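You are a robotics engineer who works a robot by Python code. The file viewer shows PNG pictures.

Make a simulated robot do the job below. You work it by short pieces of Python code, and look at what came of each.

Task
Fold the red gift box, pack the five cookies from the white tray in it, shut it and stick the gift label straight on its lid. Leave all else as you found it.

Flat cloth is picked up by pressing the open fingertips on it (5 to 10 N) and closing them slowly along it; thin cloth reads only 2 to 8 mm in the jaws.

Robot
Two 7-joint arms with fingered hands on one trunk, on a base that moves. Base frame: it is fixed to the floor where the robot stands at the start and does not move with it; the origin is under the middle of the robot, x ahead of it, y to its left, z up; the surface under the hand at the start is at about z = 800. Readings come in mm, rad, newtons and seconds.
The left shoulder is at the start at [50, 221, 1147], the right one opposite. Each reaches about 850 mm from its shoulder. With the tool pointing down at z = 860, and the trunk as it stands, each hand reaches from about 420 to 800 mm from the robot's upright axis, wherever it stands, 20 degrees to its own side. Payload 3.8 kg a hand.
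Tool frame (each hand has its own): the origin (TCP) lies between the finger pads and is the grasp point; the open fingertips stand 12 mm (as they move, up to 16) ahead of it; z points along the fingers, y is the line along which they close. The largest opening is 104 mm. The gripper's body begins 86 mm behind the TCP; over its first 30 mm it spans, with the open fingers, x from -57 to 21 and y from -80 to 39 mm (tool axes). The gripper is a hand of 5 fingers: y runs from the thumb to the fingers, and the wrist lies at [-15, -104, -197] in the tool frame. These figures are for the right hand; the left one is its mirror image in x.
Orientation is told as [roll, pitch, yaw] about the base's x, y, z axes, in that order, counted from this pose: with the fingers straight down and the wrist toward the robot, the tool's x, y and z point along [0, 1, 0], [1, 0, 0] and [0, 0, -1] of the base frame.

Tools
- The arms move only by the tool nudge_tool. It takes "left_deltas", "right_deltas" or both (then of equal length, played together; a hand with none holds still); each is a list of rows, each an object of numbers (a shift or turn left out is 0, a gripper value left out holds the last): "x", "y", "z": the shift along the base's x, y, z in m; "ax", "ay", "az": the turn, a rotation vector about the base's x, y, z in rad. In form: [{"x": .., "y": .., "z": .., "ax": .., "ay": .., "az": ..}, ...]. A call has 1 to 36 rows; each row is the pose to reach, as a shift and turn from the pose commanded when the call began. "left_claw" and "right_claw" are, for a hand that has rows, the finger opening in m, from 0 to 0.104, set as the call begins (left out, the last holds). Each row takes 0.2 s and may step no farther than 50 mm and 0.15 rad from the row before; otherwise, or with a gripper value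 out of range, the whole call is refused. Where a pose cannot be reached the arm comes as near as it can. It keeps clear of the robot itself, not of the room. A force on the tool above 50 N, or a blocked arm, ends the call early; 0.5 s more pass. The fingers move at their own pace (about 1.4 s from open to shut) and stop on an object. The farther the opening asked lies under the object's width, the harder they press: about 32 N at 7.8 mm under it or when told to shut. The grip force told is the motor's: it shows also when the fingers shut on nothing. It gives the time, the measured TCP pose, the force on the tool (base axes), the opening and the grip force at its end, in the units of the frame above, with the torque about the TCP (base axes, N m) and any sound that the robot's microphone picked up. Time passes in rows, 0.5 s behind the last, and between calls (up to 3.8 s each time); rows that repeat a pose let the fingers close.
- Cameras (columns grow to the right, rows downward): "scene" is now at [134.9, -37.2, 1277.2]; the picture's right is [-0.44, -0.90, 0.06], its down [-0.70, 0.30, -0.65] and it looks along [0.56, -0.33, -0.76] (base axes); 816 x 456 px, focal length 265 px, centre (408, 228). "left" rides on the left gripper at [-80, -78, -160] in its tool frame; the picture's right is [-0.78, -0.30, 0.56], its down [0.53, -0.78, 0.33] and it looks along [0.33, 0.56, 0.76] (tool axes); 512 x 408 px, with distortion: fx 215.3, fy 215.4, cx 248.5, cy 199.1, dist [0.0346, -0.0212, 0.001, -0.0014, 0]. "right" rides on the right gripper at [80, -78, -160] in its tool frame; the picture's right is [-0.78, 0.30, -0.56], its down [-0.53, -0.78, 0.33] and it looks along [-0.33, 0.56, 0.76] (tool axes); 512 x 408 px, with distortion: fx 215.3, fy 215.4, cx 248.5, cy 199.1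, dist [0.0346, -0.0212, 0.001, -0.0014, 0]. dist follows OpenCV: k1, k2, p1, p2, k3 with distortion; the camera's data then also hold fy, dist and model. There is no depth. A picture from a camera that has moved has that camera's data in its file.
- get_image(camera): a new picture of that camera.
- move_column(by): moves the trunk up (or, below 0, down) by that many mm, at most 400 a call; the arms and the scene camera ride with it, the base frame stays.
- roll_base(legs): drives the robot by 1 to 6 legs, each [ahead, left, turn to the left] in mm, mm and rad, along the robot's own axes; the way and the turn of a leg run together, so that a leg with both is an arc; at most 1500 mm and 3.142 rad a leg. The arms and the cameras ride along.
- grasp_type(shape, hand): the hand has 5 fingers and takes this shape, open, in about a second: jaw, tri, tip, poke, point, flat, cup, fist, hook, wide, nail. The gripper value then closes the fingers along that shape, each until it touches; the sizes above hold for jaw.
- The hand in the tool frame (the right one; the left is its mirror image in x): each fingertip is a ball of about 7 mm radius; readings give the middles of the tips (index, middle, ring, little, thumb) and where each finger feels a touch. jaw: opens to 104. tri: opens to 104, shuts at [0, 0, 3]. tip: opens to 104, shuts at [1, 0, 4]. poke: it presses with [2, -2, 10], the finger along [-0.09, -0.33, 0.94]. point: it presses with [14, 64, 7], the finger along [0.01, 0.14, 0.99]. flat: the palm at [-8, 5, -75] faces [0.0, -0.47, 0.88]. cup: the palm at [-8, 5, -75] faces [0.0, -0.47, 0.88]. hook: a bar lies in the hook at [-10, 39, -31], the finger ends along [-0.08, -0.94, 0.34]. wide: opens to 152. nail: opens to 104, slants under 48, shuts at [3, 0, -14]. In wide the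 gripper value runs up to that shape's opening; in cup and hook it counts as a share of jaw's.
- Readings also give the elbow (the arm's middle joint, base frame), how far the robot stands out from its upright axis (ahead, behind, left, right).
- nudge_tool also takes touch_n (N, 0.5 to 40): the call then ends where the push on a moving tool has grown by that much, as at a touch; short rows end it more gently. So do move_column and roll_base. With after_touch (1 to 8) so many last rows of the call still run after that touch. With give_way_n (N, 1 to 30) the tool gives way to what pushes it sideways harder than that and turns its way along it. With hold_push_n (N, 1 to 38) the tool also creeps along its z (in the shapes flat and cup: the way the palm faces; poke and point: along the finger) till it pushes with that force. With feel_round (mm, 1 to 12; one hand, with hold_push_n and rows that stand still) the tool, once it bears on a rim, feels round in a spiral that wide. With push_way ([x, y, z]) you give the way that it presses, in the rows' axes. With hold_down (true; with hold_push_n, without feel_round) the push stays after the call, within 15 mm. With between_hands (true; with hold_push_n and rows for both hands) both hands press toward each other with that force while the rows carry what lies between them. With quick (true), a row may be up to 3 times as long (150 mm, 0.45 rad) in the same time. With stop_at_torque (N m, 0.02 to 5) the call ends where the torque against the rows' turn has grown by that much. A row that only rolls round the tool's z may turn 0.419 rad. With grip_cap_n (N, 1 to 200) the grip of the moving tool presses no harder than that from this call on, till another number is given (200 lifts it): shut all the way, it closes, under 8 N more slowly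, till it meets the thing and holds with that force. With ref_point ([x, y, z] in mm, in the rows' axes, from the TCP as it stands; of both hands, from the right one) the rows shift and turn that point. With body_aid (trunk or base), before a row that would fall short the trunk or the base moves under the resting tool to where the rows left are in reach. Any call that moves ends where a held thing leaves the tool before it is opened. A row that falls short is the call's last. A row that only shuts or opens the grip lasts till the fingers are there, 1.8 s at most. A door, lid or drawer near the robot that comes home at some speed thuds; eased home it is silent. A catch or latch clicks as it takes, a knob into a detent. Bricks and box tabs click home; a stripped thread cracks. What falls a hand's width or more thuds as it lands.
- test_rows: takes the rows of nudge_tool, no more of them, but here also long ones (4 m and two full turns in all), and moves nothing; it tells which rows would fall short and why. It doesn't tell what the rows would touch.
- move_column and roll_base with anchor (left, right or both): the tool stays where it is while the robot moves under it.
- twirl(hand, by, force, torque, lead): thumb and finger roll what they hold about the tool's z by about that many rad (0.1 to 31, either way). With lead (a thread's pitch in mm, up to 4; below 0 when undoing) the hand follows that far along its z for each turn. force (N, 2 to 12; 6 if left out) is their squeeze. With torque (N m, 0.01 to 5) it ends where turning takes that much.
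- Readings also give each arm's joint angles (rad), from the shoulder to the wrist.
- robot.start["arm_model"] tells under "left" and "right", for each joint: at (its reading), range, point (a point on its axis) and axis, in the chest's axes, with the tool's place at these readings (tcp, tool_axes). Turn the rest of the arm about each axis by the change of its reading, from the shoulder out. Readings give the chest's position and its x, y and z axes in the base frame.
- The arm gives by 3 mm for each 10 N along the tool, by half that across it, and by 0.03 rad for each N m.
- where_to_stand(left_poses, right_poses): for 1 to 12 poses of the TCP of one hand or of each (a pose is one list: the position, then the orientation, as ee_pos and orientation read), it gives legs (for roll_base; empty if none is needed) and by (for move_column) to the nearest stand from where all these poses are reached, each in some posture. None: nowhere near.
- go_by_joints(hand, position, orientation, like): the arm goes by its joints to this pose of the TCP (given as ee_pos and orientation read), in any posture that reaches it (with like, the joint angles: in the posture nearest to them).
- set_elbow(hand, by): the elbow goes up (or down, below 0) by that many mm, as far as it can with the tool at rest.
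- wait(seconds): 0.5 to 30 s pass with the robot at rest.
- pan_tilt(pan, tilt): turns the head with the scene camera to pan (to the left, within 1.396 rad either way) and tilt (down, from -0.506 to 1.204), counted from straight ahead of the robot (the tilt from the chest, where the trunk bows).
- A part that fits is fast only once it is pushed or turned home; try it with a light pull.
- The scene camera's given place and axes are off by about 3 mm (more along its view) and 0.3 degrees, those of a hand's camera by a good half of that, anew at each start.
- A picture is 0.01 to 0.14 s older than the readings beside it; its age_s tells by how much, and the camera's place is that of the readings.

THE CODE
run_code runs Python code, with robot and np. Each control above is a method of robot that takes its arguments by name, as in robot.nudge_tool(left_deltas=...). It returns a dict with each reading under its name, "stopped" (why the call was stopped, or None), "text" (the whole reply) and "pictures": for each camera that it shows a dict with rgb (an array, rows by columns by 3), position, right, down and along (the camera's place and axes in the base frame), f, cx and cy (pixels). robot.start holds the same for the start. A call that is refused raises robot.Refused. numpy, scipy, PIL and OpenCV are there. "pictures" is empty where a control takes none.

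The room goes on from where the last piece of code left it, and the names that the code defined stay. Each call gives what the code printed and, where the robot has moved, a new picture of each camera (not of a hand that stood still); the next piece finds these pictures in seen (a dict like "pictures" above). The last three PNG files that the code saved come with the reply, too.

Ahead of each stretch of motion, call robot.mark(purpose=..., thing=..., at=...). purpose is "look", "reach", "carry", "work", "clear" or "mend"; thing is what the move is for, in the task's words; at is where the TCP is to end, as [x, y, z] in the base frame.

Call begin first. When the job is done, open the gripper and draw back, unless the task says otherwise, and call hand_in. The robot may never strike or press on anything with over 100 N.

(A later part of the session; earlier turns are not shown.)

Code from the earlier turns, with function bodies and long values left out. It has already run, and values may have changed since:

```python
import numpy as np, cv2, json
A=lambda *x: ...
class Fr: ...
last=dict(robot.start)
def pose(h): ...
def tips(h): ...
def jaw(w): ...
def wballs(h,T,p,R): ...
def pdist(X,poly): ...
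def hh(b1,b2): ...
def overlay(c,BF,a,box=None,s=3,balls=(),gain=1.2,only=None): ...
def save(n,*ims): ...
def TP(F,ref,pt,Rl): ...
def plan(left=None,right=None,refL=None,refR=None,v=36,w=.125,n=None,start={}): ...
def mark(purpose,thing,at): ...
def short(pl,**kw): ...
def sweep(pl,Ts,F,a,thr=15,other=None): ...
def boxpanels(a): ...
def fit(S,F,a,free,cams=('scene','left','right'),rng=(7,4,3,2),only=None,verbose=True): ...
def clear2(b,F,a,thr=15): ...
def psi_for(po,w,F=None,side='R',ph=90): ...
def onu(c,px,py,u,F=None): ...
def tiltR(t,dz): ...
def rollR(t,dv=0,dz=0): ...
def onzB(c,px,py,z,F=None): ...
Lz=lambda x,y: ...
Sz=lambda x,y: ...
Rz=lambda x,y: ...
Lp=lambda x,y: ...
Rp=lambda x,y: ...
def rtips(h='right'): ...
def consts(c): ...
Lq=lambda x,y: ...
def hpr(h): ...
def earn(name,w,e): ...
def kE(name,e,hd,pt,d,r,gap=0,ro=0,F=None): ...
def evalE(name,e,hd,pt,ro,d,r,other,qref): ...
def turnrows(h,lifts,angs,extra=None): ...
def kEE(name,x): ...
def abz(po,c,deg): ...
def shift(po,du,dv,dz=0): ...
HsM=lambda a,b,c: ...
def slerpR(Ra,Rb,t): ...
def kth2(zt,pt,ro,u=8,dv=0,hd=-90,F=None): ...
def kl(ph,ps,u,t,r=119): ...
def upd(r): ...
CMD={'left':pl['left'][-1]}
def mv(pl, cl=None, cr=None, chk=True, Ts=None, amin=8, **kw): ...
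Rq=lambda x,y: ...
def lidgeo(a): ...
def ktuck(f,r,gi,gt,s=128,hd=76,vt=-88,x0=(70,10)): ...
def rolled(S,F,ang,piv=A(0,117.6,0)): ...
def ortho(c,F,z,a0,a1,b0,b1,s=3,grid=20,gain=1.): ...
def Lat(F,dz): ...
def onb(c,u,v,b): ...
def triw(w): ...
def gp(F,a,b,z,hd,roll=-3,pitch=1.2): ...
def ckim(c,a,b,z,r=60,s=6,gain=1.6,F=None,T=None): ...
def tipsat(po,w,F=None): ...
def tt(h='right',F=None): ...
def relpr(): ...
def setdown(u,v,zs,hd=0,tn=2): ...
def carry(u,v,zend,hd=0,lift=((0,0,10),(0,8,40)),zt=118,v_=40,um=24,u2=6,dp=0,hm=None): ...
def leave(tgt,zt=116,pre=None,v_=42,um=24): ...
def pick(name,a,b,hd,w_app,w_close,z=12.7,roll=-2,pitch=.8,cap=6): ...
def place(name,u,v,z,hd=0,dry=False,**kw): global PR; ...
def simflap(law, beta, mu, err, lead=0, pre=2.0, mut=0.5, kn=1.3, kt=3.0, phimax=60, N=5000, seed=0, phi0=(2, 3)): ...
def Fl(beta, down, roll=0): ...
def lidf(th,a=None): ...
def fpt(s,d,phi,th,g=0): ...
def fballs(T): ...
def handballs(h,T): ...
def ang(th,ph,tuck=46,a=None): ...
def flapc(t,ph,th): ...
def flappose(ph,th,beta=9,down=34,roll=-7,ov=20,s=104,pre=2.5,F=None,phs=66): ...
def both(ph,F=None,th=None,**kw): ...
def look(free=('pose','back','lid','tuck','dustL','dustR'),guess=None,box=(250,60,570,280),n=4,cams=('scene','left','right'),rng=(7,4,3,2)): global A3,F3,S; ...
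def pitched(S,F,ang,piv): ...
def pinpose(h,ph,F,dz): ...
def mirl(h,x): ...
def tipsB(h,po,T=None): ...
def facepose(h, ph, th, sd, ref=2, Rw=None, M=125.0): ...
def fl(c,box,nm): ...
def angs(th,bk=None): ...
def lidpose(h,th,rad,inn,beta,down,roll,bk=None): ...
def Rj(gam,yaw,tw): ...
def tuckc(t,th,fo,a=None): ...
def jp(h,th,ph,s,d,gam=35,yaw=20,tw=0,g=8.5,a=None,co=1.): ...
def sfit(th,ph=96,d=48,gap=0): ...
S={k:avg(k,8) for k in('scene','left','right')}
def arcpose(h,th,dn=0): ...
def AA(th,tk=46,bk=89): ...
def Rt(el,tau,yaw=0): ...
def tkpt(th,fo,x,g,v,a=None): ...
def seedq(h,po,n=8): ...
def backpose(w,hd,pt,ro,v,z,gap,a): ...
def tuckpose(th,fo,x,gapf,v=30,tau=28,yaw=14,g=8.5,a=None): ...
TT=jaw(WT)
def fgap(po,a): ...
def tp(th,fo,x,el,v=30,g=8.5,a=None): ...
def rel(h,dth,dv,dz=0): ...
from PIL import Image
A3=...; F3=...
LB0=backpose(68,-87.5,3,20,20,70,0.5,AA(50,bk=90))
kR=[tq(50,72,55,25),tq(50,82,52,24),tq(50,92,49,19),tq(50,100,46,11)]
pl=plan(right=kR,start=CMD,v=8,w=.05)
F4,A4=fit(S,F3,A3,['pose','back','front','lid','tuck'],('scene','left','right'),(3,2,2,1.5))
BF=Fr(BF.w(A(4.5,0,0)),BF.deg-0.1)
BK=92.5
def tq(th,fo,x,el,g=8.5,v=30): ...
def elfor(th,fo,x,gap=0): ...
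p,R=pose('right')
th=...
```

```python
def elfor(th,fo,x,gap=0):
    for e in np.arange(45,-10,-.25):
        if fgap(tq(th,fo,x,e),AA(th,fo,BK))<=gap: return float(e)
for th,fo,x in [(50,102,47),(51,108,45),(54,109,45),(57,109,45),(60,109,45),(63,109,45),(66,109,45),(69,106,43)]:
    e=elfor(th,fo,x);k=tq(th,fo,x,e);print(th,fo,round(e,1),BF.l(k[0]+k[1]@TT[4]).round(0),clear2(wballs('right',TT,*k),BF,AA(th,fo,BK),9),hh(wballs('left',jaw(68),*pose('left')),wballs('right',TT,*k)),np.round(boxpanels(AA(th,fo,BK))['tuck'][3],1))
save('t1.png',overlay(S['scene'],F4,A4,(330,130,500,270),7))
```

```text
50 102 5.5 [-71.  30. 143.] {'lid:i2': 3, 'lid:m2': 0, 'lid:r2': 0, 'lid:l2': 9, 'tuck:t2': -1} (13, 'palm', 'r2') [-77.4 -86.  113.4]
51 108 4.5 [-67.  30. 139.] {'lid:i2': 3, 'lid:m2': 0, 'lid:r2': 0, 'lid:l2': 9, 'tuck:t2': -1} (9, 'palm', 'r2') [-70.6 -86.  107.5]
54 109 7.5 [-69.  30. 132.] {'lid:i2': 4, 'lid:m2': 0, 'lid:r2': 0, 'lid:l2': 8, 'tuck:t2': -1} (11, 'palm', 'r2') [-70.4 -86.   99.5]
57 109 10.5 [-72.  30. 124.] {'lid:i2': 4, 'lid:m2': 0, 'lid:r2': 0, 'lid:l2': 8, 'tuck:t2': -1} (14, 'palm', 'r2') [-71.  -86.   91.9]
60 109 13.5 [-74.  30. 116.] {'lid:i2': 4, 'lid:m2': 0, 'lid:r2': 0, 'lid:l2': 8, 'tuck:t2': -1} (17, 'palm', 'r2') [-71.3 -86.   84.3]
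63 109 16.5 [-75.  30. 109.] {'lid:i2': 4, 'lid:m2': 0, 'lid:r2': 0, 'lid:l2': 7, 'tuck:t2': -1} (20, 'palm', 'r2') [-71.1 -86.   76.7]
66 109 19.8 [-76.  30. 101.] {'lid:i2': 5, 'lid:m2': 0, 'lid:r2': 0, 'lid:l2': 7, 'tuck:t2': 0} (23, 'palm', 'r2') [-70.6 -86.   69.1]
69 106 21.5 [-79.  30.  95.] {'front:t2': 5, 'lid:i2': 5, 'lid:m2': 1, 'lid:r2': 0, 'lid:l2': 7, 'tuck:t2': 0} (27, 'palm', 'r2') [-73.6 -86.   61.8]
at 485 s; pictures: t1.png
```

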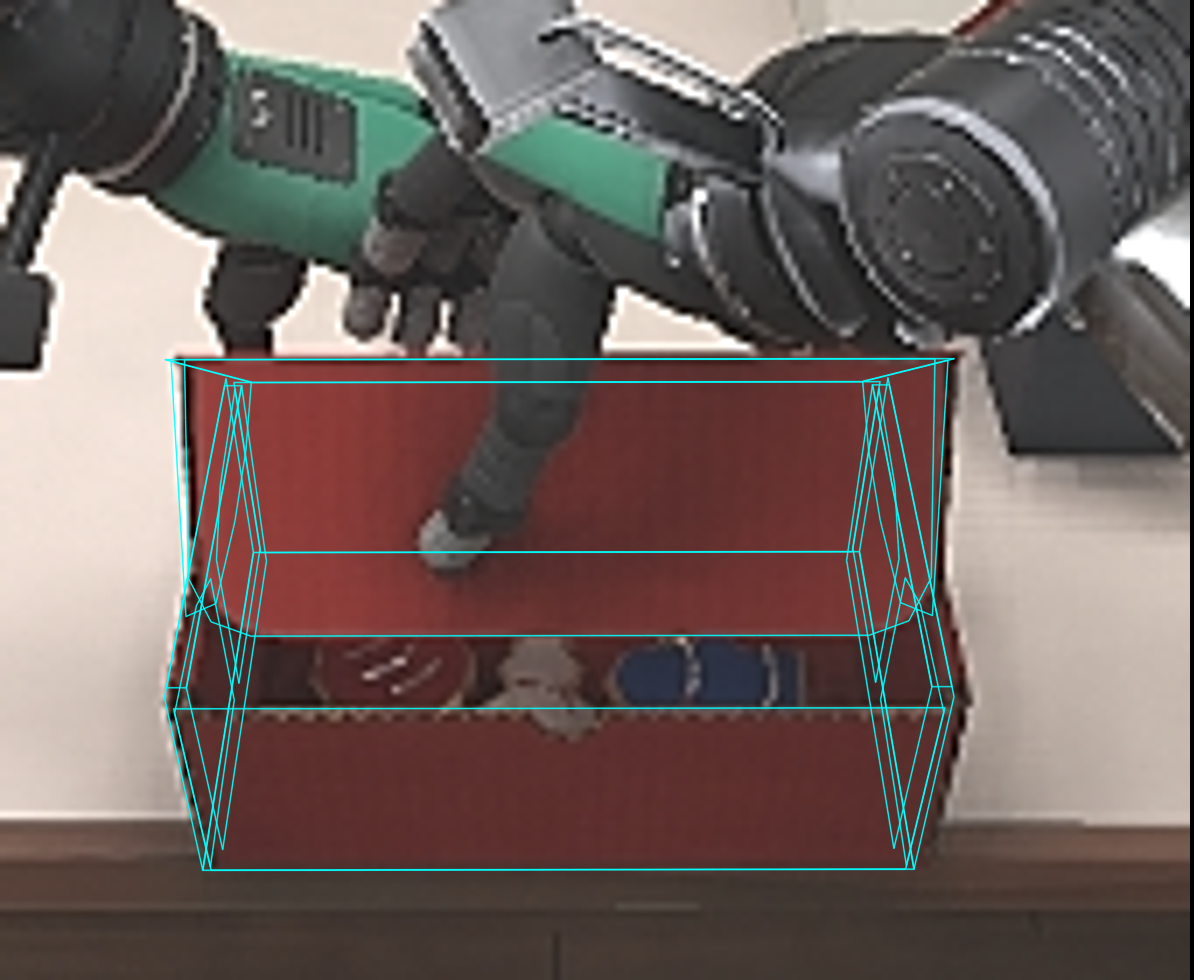

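```python
kR=[tq(52,102,47,elfor(52,102,47,1.5)),tq(54.5,108,45,elfor(54.5,108,45)),tq(57,110,45,elfor(57,110,45))]
pl=plan(right=kR,start=CMD,v=7,w=.04)
mark('work','shut the lid of the red gift box',kR[-1][0])
r=mv(pl)
rtips('right');rtips('left')
look(free=('pose','back','lid','tuck','front'),guess=dict(AA(57,105,91.5),dustL=88,dustR=88,front=87),rng=(6,4,3,2))
print(BF.l(F3.o),F3.deg-BF.deg);P=boxpanels(A3);print(P['tuck'][3],P['front'][1])
```

```text
stopped: None t 486.7
  right B [-30.   40.7 134.5] F [-2.9  1.7  5.1] M [-0.03 -0.1  -0.04] w 70.0 g 0.0 q [ 0.8  0.3 -0.7  1.8  0.6 -1.1  0.7]
  > left_touch: [[-13.7, 45.5, -13.3], -, -, -, -]
  > right_touch: [-, [-15.2, 42.1, 11.2], [-27.4, 39.4, 4.0], -, [-3.5, -37.6, 5.0]]
  > right joints allow a turn about the tool's z of: [2.618, -2.269]
  > stops so far: 1
  off right [0.1 1.6 1.1] 0.4
right tips [[8.8, 57.4, 141.2], [14.7, 43.0, 133.0], [19.5, 28.6, 130.0], [22.9, 10.0, 134.6], [-71.2, 32.1, 124.9]] 
 touch [None, [15.2, 43.1, 125.3], [15.8, 28.7, 125.9], None, [-64.7, 31.1, 122.0]]
left tips [[88.2, 18.1, 69.6], [104.1, 18.6, 75.1], [117.8, 19.6, 84.1], [127.4, 19.2, 102.1], [90.6, 102.7, 69.0]] 
 touch [[74.8, 14.9, 83.2], None, None, None, None]
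fit: table [ 57.4 -97.3   0.5] yaw 0.5 {'back': '90.1±0.4', 'lid': '55.2±0.5', 'tuck': '105.5±0.5', 'front': '87.8±0.4'} {'scene': 226, 'left': 58, 'right': 132} med 0.32
[-0.80325971  0.30843117  0.        ] -0.40273663586736674
[-71.75353512 -86.          97.56580143] [ -80.70886893 -114.8          82.44068353]
at 487 s; pictures: scene, right, t1.png, t2.png
```

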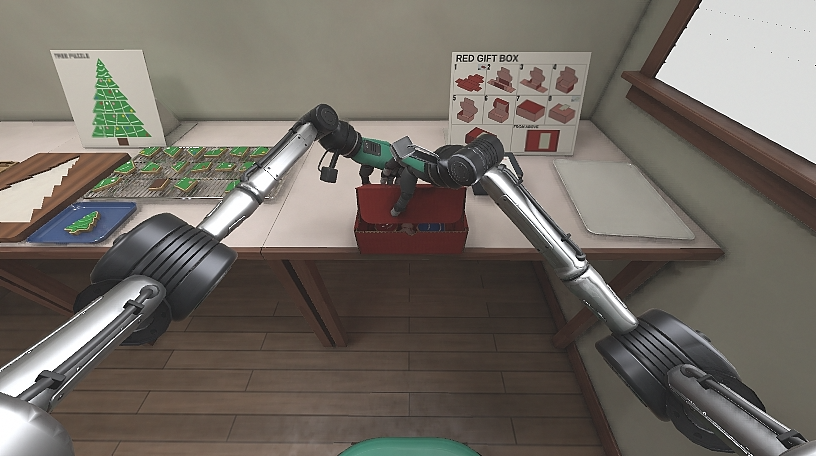

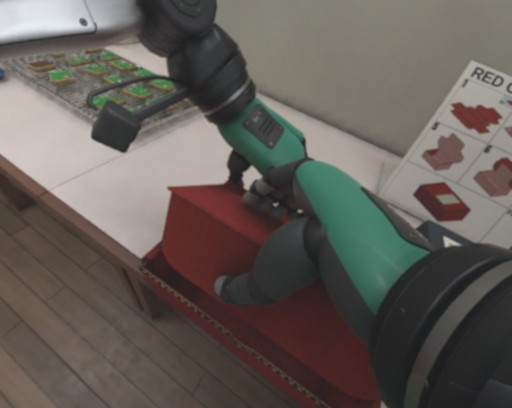

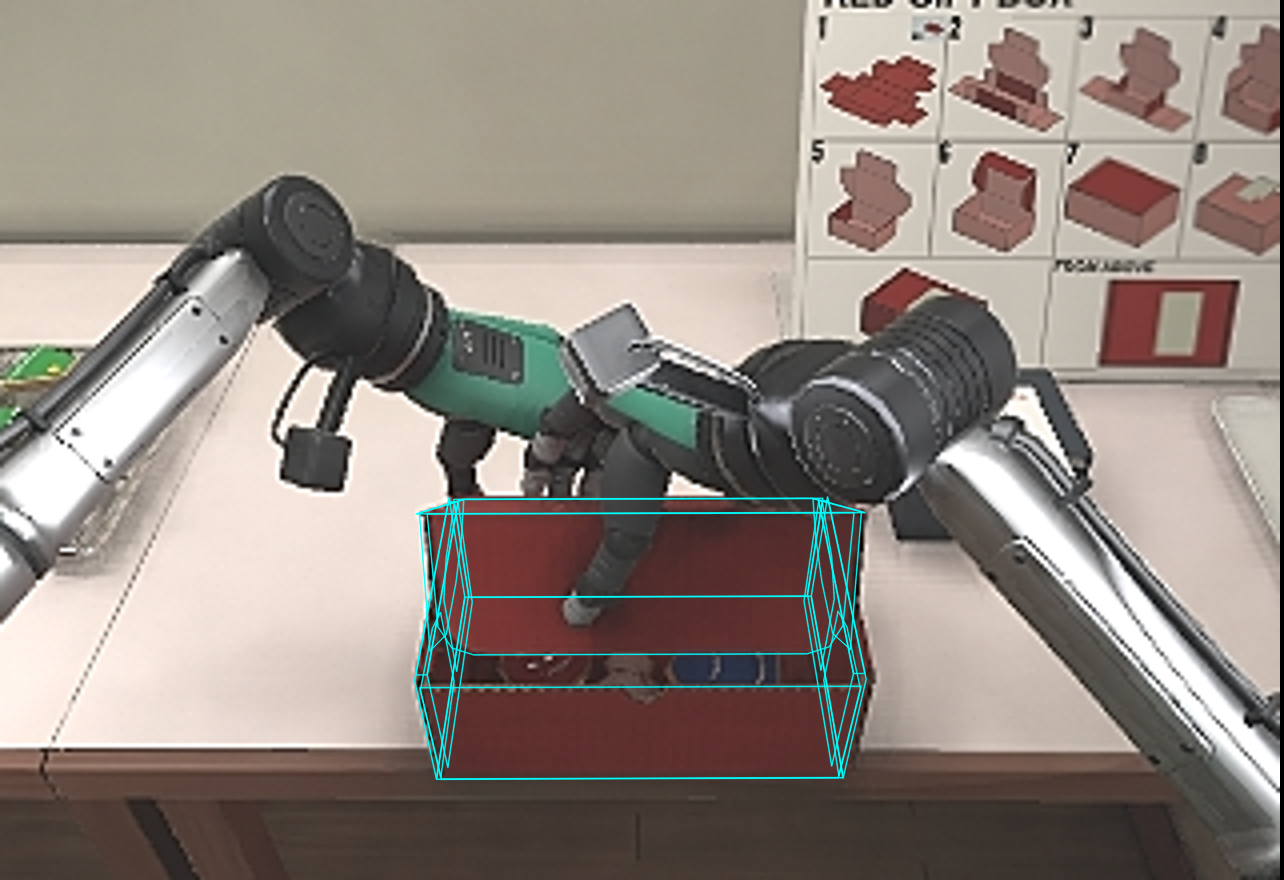

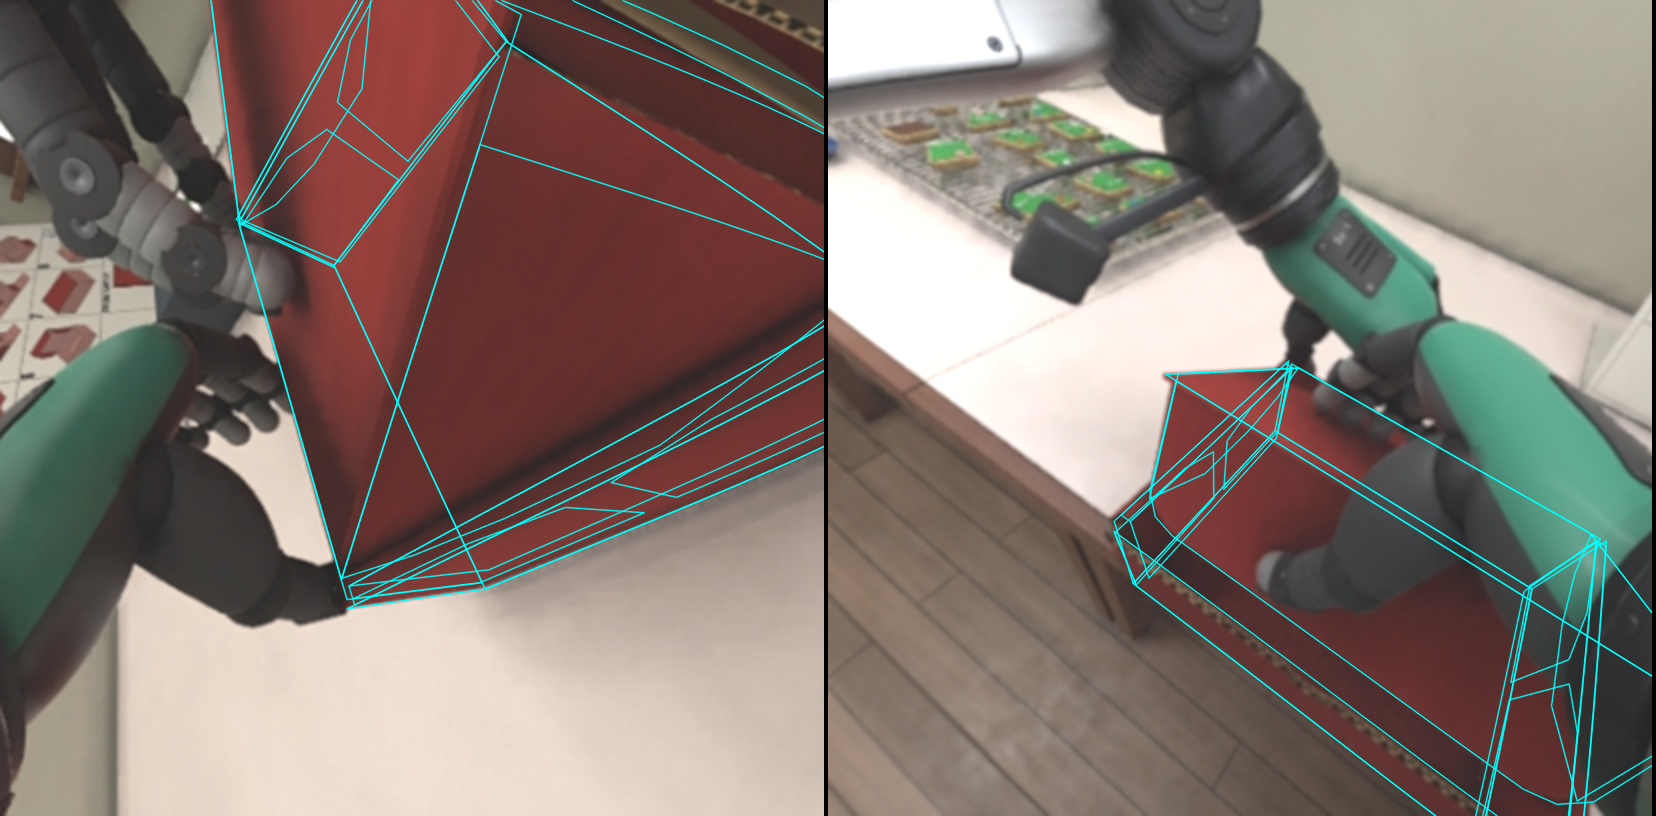

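```python
kR=[tq(th,fo,x,elfor(th,fo,x)) for th,fo,x in [(60.5,110,45),(64,110,45),(68,109,44)]]
pl=plan(right=kR,start=CMD,v=7,w=.04)
print(clear2(wballs('right',TT,*kR[-1]),BF,AA(68,109,BK),12))
mark('work','shut the lid of the red gift box',kR[-1][0])
r=mv(pl)
rtips('right');rtips('left')
look(free=('pose','back','lid','tuck','front'),guess=dict(AA(66,105,90.5),dustL=88,dustR=88,front=87.5),rng=(5,4,3,2))
print(BF.l(F3.o),F3.deg-BF.deg);P=boxpanels(A3);print(P['tuck'][3],P['front'][1])
```

```text
{'front:t2': 7, 'lid:i2': 5, 'lid:m2': 0, 'lid:r2': 0, 'lid:l2': 7, 'tuck:t2': -1}
stopped: None t 488.4
  right B [-39.4  38.3 114.5] F [-2.1  0.8  4.6] M [ 0.01 -0.11  0.04] w 69.8 g 0.2 q [ 0.6  0.4 -0.7  1.9  0.5 -0.9  0.7]
  > left_touch: [[-14.3, 46.1, -13.5], -, -, -, -]
  > right_touch: [-, [-15.6, 42.1, 10.6], [-29.1, 38.6, 3.2], -, [-3.1, -38.2, 5.6]]
  > right joints allow a turn about the tool's z of: [1.745, -3.316]
  > stops so far: 1
right tips [[-2.7, 54.4, 129.3], [4.8, 40.3, 121.8], [9.9, 24.2, 118.9], [12.6, 7.2, 123.5], [-77.9, 30.3, 96.7]] 
 touch [None, [6.7, 40.1, 114.7], [7.0, 24.3, 114.1], None, [-71.5, 29.9, 94.6]]
left tips [[88.1, 18.1, 69.5], [104.1, 18.6, 75.0], [117.7, 19.6, 84.0], [127.3, 19.1, 102.0], [90.7, 102.7, 68.9]] 
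 touch [[74.1, 14.3, 83.1], None, None, None, None]
fit: table [ 57.7 -97.5   0.5] yaw 0.55 {'back': '89.9±0.5', 'lid': '67.0±0.5', 'tuck': '103.8±0.6', 'front': '87.2±0.5'} {'scene': 204, 'left': 61, 'right': 114} med 0.24
[-0.42381471  0.1357561   0.        ] -0.346106986613524
[-73.41579678 -86.          67.80904652] [ -81.58516201 -114.8          82.40250908]
at 488 s; pictures: scene, right, t1.png, t2.png
```

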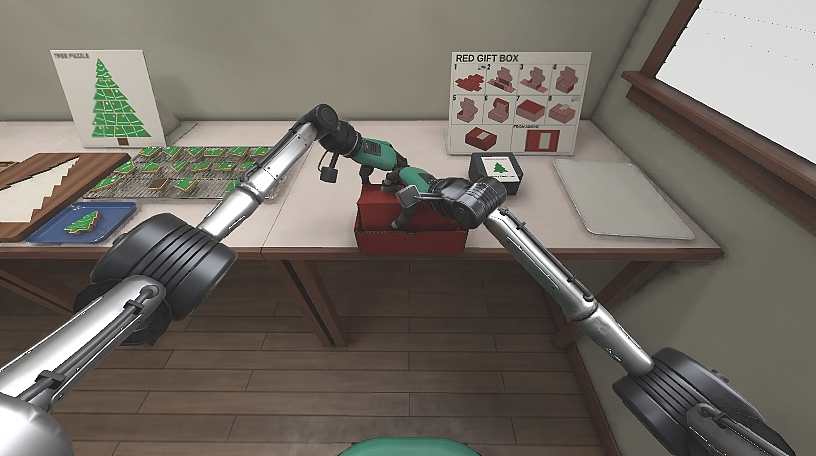

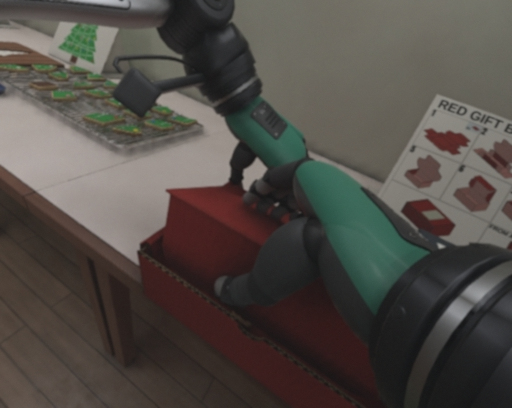

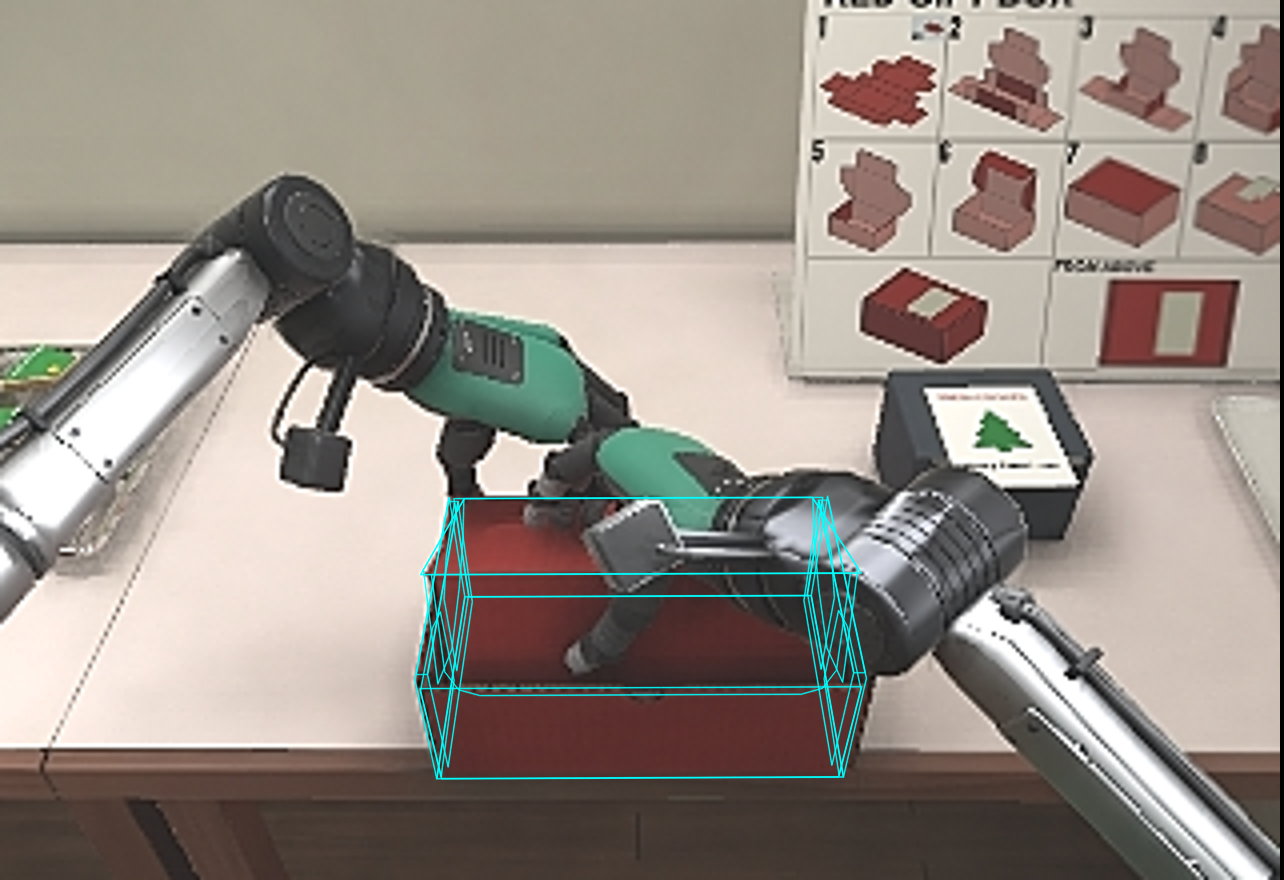

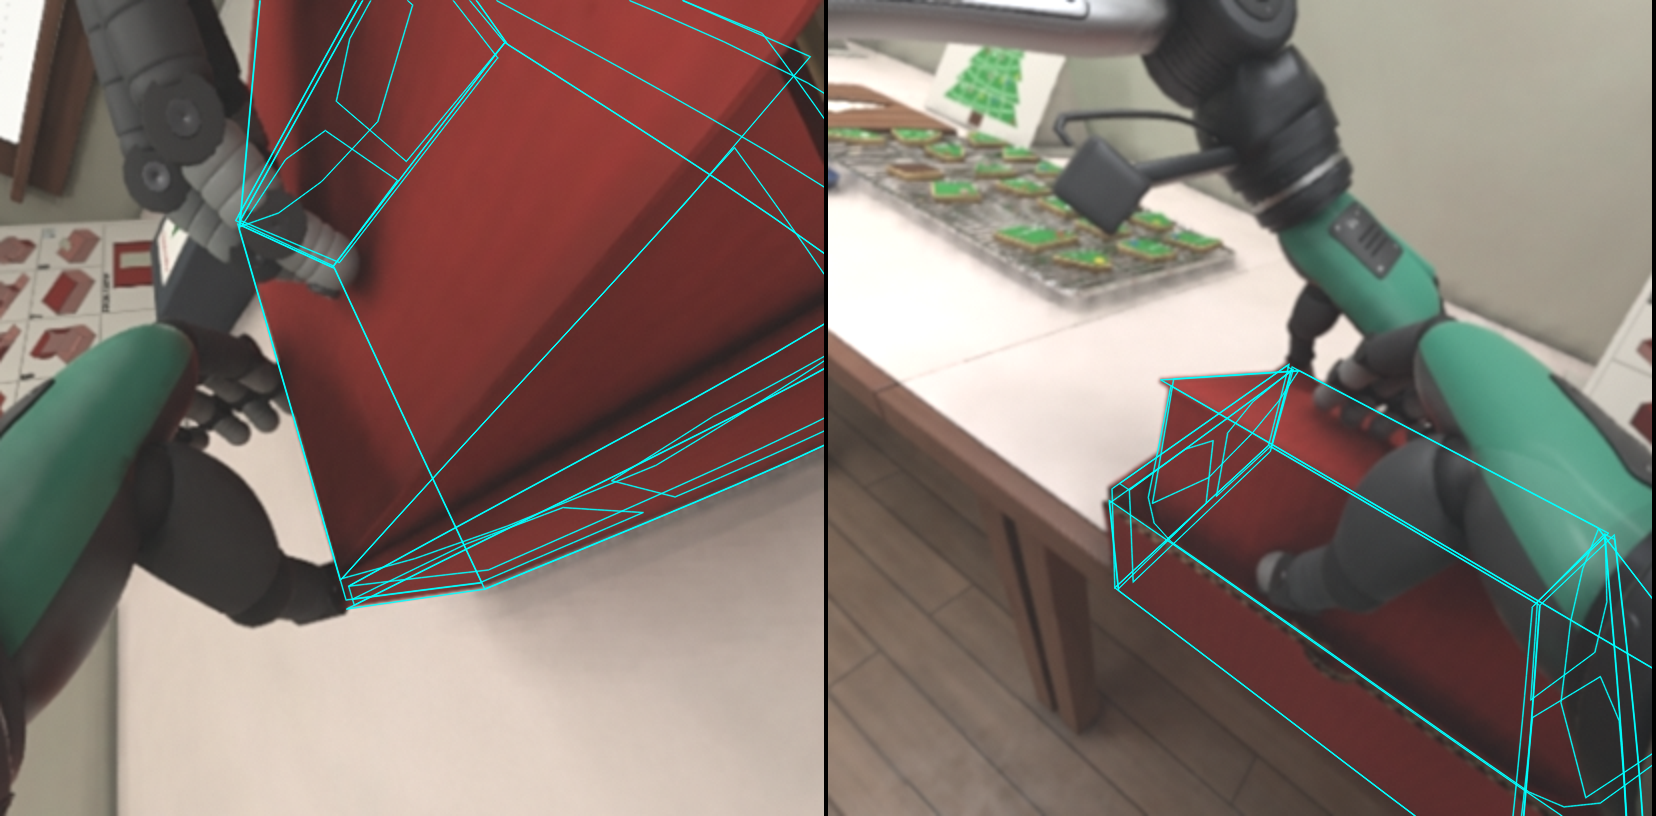

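```python
def fp(th,r,el,v=40,gap=0,bk=BK):
    a=AA(th,92,bk);h,e,n=lidf(th,a);q=h+r*e+12*n;q[1]=v
    po=TP(BF,TT[1],q,Rt(el,26,14));b=wballs('right',TT,*po);b=b[b[:,4]<12];X=BF.l(b[:,:3]);g=(pdist(X,boxpanels(a)['lid'])-b[:,3]-1.5).min()
    return po[0]-BF.R@n*(g-gap),po[1]
ks=[(68.5,86,14,100),(70.5,94,5,97),(75,102,-4,94),(82,108,-9,90),(87.5,111,-11,88)]
kR=[fp(th,r,el) for th,r,el,fo in ks]
for k,(th,r,el,fo) in zip(kR,ks): print(th,BF.l(k[0]+k[1]@TT[4]).round(0),BF.l(k[0]+k[1]@TT[1]).round(0),clear2(wballs('right',TT,*k),BF,AA(th,fo,BK),12))
pl=plan(right=kR,start=CMD,v=12,w=.07);N=len(pl['right'])
Lw=(CMD['left'][0]+BF.R@A(22,12,62),CMD['left'][1])
n0=6
pl['left']=[CMD['left']]*n0+plan(left=[(CMD['left'][0]+BF.R@A(12,2,14),CMD['left'][1]),Lw],start=CMD,n=N-n0)['left']
print(N,short(pl),sweep(pl,{'left':jaw(68),'right':TT},BF,{},thr=20))
print([BF.l(p+R@TT[1]).round(0).tolist() for p,R in pl['right']])
```

```text
68.5 [-86.  29. 109.] [ -3.  40. 124.] {'lid:i2': 6, 'lid:m2': 1, 'lid:r2': 0, 'lid:l2': 8, 'tuck:t2': 5}
70.5 [-96.  28. 123.] [-11.  40. 124.] {'lid:i2': 8, 'lid:m2': 2, 'lid:r2': 0, 'lid:l2': 9}
75 [-106.   28.  133.] [-22.  40. 120.] {'lid:i2': 9, 'lid:m2': 2, 'lid:r2': 0, 'lid:l2': 9}
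82 [-114.   29.  130.] [-31.  40. 110.] {'lid:i2': 11, 'lid:m2': 3, 'lid:r2': 0, 'lid:l2': 9}
87.5 [-118.   29.  123.] [-36.  40. 100.] {'lid:i2': 11, 'lid:m2': 4, 'lid:r2': 0, 'lid:l2': 9}
10 N=10 every row is in reach {'hands': (26, 'palm', 'r2', 0)}
[[3.0, 41.0, 122.0], [-1.0, 40.0, 123.0], [-4.0, 40.0, 124.0], [-8.0, 40.0, 125.0], [-12.0, 40.0, 124.0], [-16.0, 40.0, 123.0], [-20.0, 40.0, 121.0], [-27.0, 40.0, 115.0], [-34.0, 40.0, 106.0], [-36.0, 40.0, 100.0]]
at 488 s; pictures: scene
```

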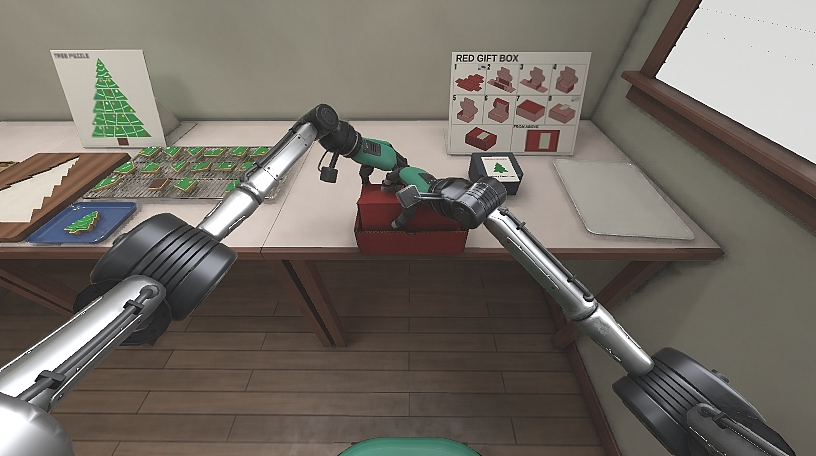

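```python
pl=plan(right=kR,start=CMD,v=7,w=.07);N=len(pl['right'])
zs=[BF.l(p+R@TT[1])[2] for p,R in pl['right']];n0=int(np.argmax(np.array(zs)<119.5))
pl['left']=[CMD['left']]*n0+plan(left=[(CMD['left'][0]+BF.R@A(12,2,14),CMD['left'][1]),Lw],start=CMD,n=N-n0)['left']
print(N,n0)
mark('work','shut the lid of the red gift box',kR[-1][0])
r=mv(pl)
rtips('right');rtips('left')
look(free=('pose','back','lid','front'),guess=dict(AA(87,90,90),dustL=88,dustR=88,front=87.5),rng=(5,4,3,2))
print(BF.l(F3.o),F3.deg-BF.deg)
```

```text
11 7
stopped: None t 491.1
  right B [-74.8  38.2 116. ] F [1.3 1.4 3.3] M [-0.04 -0.17  0.09] w 68.8 g 0.1 q [ 0.9  0.3 -0.7  1.7  0.8 -1.5  0.8]
  left B [112.   71.4 136.4] F [-0.7 -0.6 -0.2] M [ 0.01  0.01 -0.01] w 68.1 g 0.0 q [ 1.4  0.2 -0.7  0.7  1.3 -1.2 -1.4]
  > right_touch: [-, -, [-30.5, 43.2, 8.6], -, -]
  > left joints allow a turn about the tool's z of: [0.175, -2.967]
  > right joints allow a turn about the tool's z of: [2.094, -1.92]
  > stops so far: 1
  off right [ 1.9 -0.1 -0.7] 0.5
  off left [-0.6 -0.8  1.7] 0.3
right tips [[-36.4, 54.9, 107.6], [-34.1, 38.7, 100.1], [-31.2, 23.9, 96.2], [-24.6, 6.8, 100.9], [-116.7, 29.4, 121.8]] 
 touch [None, None, [-31.6, 24.6, 87.4], None, None]
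left tips [[109.0, 29.1, 132.8], [125.0, 29.5, 138.4], [138.6, 30.5, 147.3], [148.2, 30.0, 165.3], [111.9, 113.6, 132.2]] 
 touch [None, None, None, None, None]
fit: table [ 53.1 -99.8   0.5] yaw 3.08 {'back': '83.8±2.3', 'lid': '85.1±2.2', 'front': '82.3±2.0'} {'scene': 102, 'left': 18, 'right': 42} med 0.55
[-5.15072124 -2.06408841  0.        ] 2.1827683805051077
at 491 s; pictures: scene, right, left, t1.png, t2.png
```

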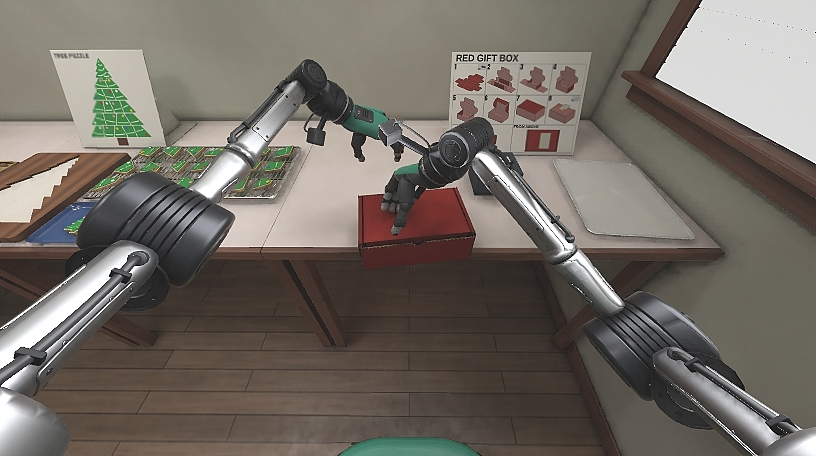

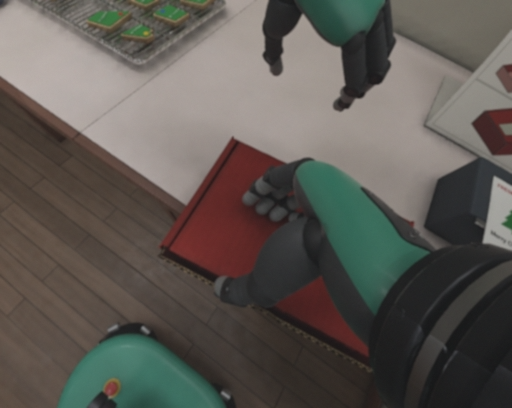

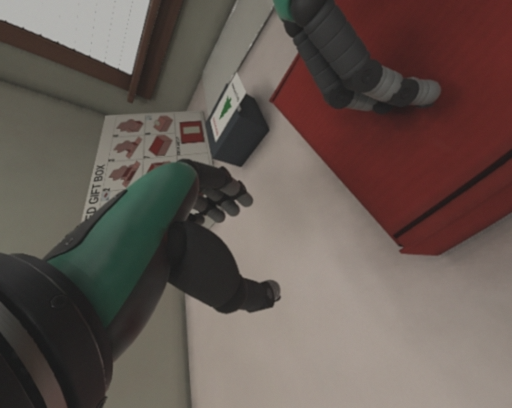

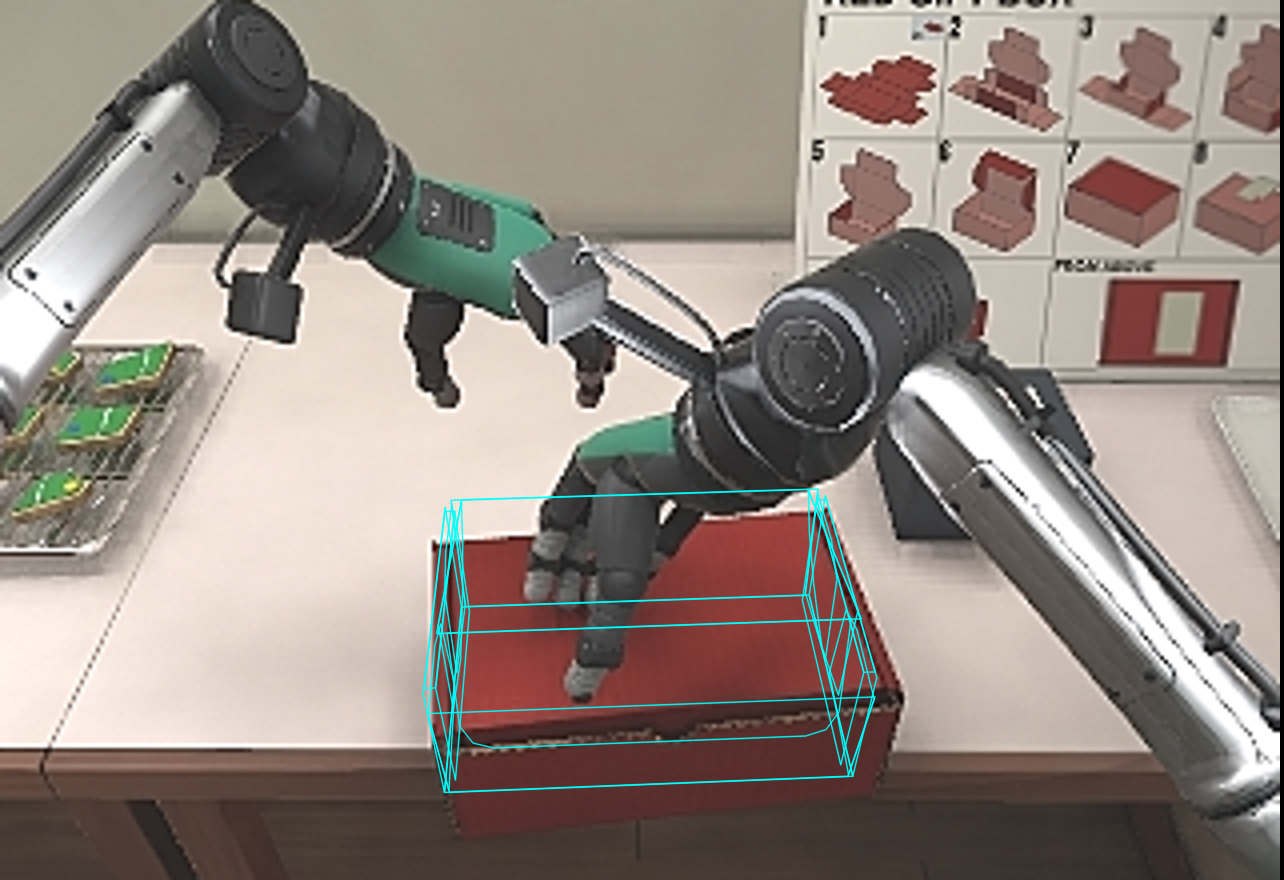

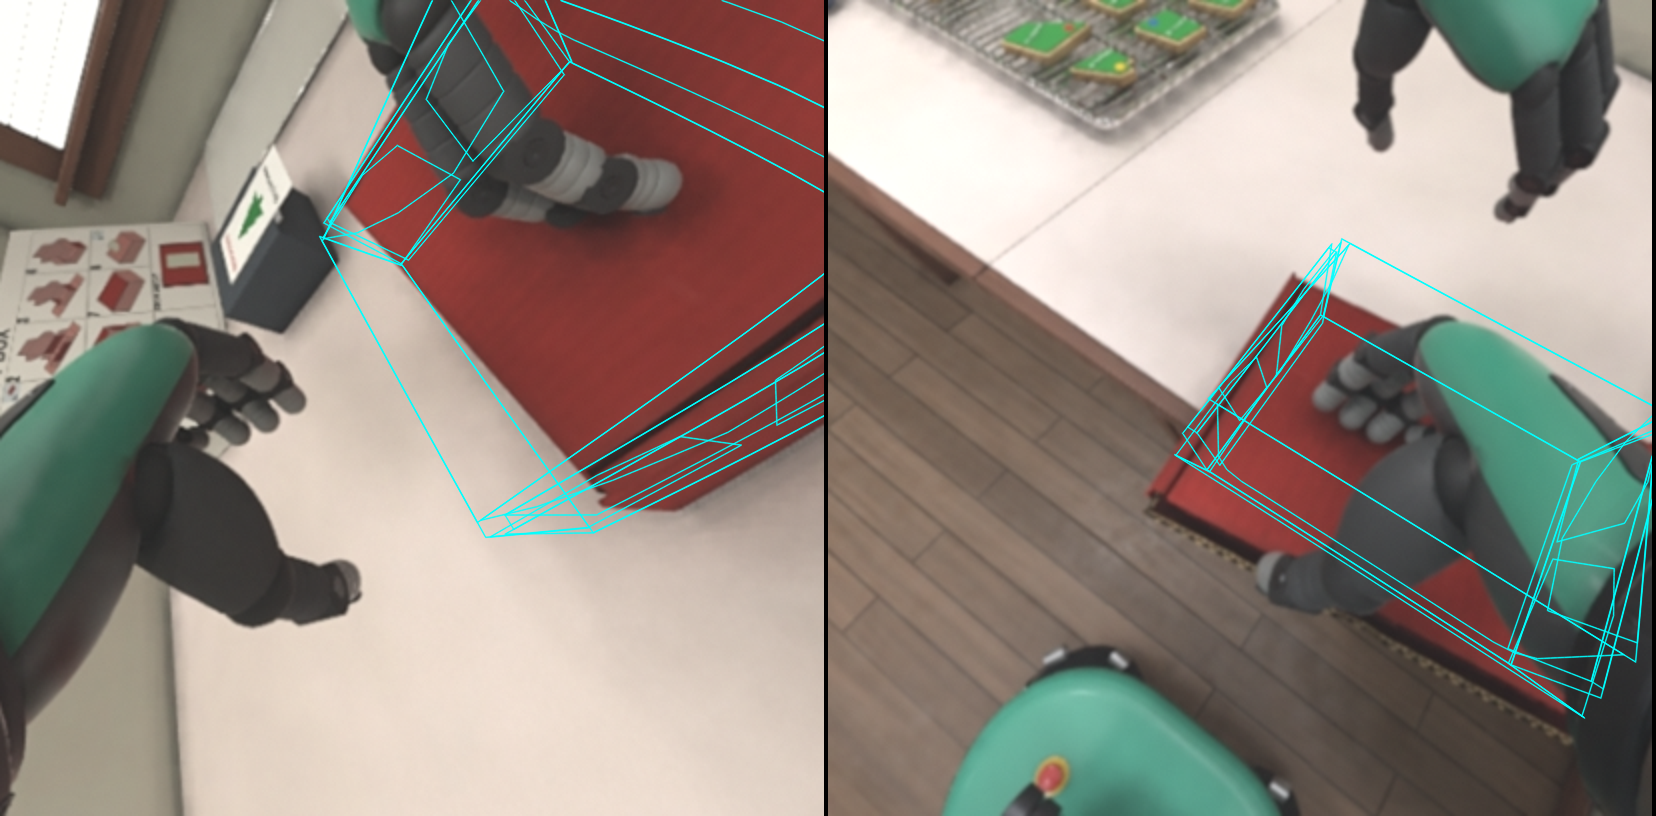

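```python
BF0=BF
BF=Fr(BF0.w(A(-27,-7,0)),BF0.deg+6)
look(free=('pose','back','lid','front'),guess=dict(AA(87,90,89),dustL=88,dustR=88,front=87),rng=(10,7,5,3,2))
print(BF0.l(F3.o),F3.deg-BF0.deg)
im=Image.fromarray(np.clip(S['scene']['rgb'].astype(float)*1.4,0,255).astype('uint8')).crop((340,170,500,285)).resize((1280,920),Image.LANCZOS);im.save('t3.png')
```

```text
fit: table [  28.1 -103.1    0.5] yaw 7.8 {'back': '91.5±0.4', 'lid': '85.4±0.5', 'front': '88.1±0.5'} {'scene': 308, 'left': 104, 'right': 97} med 0.38
[-30.14962726  -5.02787892   0.        ] 6.900618078653716
at 491 s; pictures: t1.png, t2.png, t3.png
```

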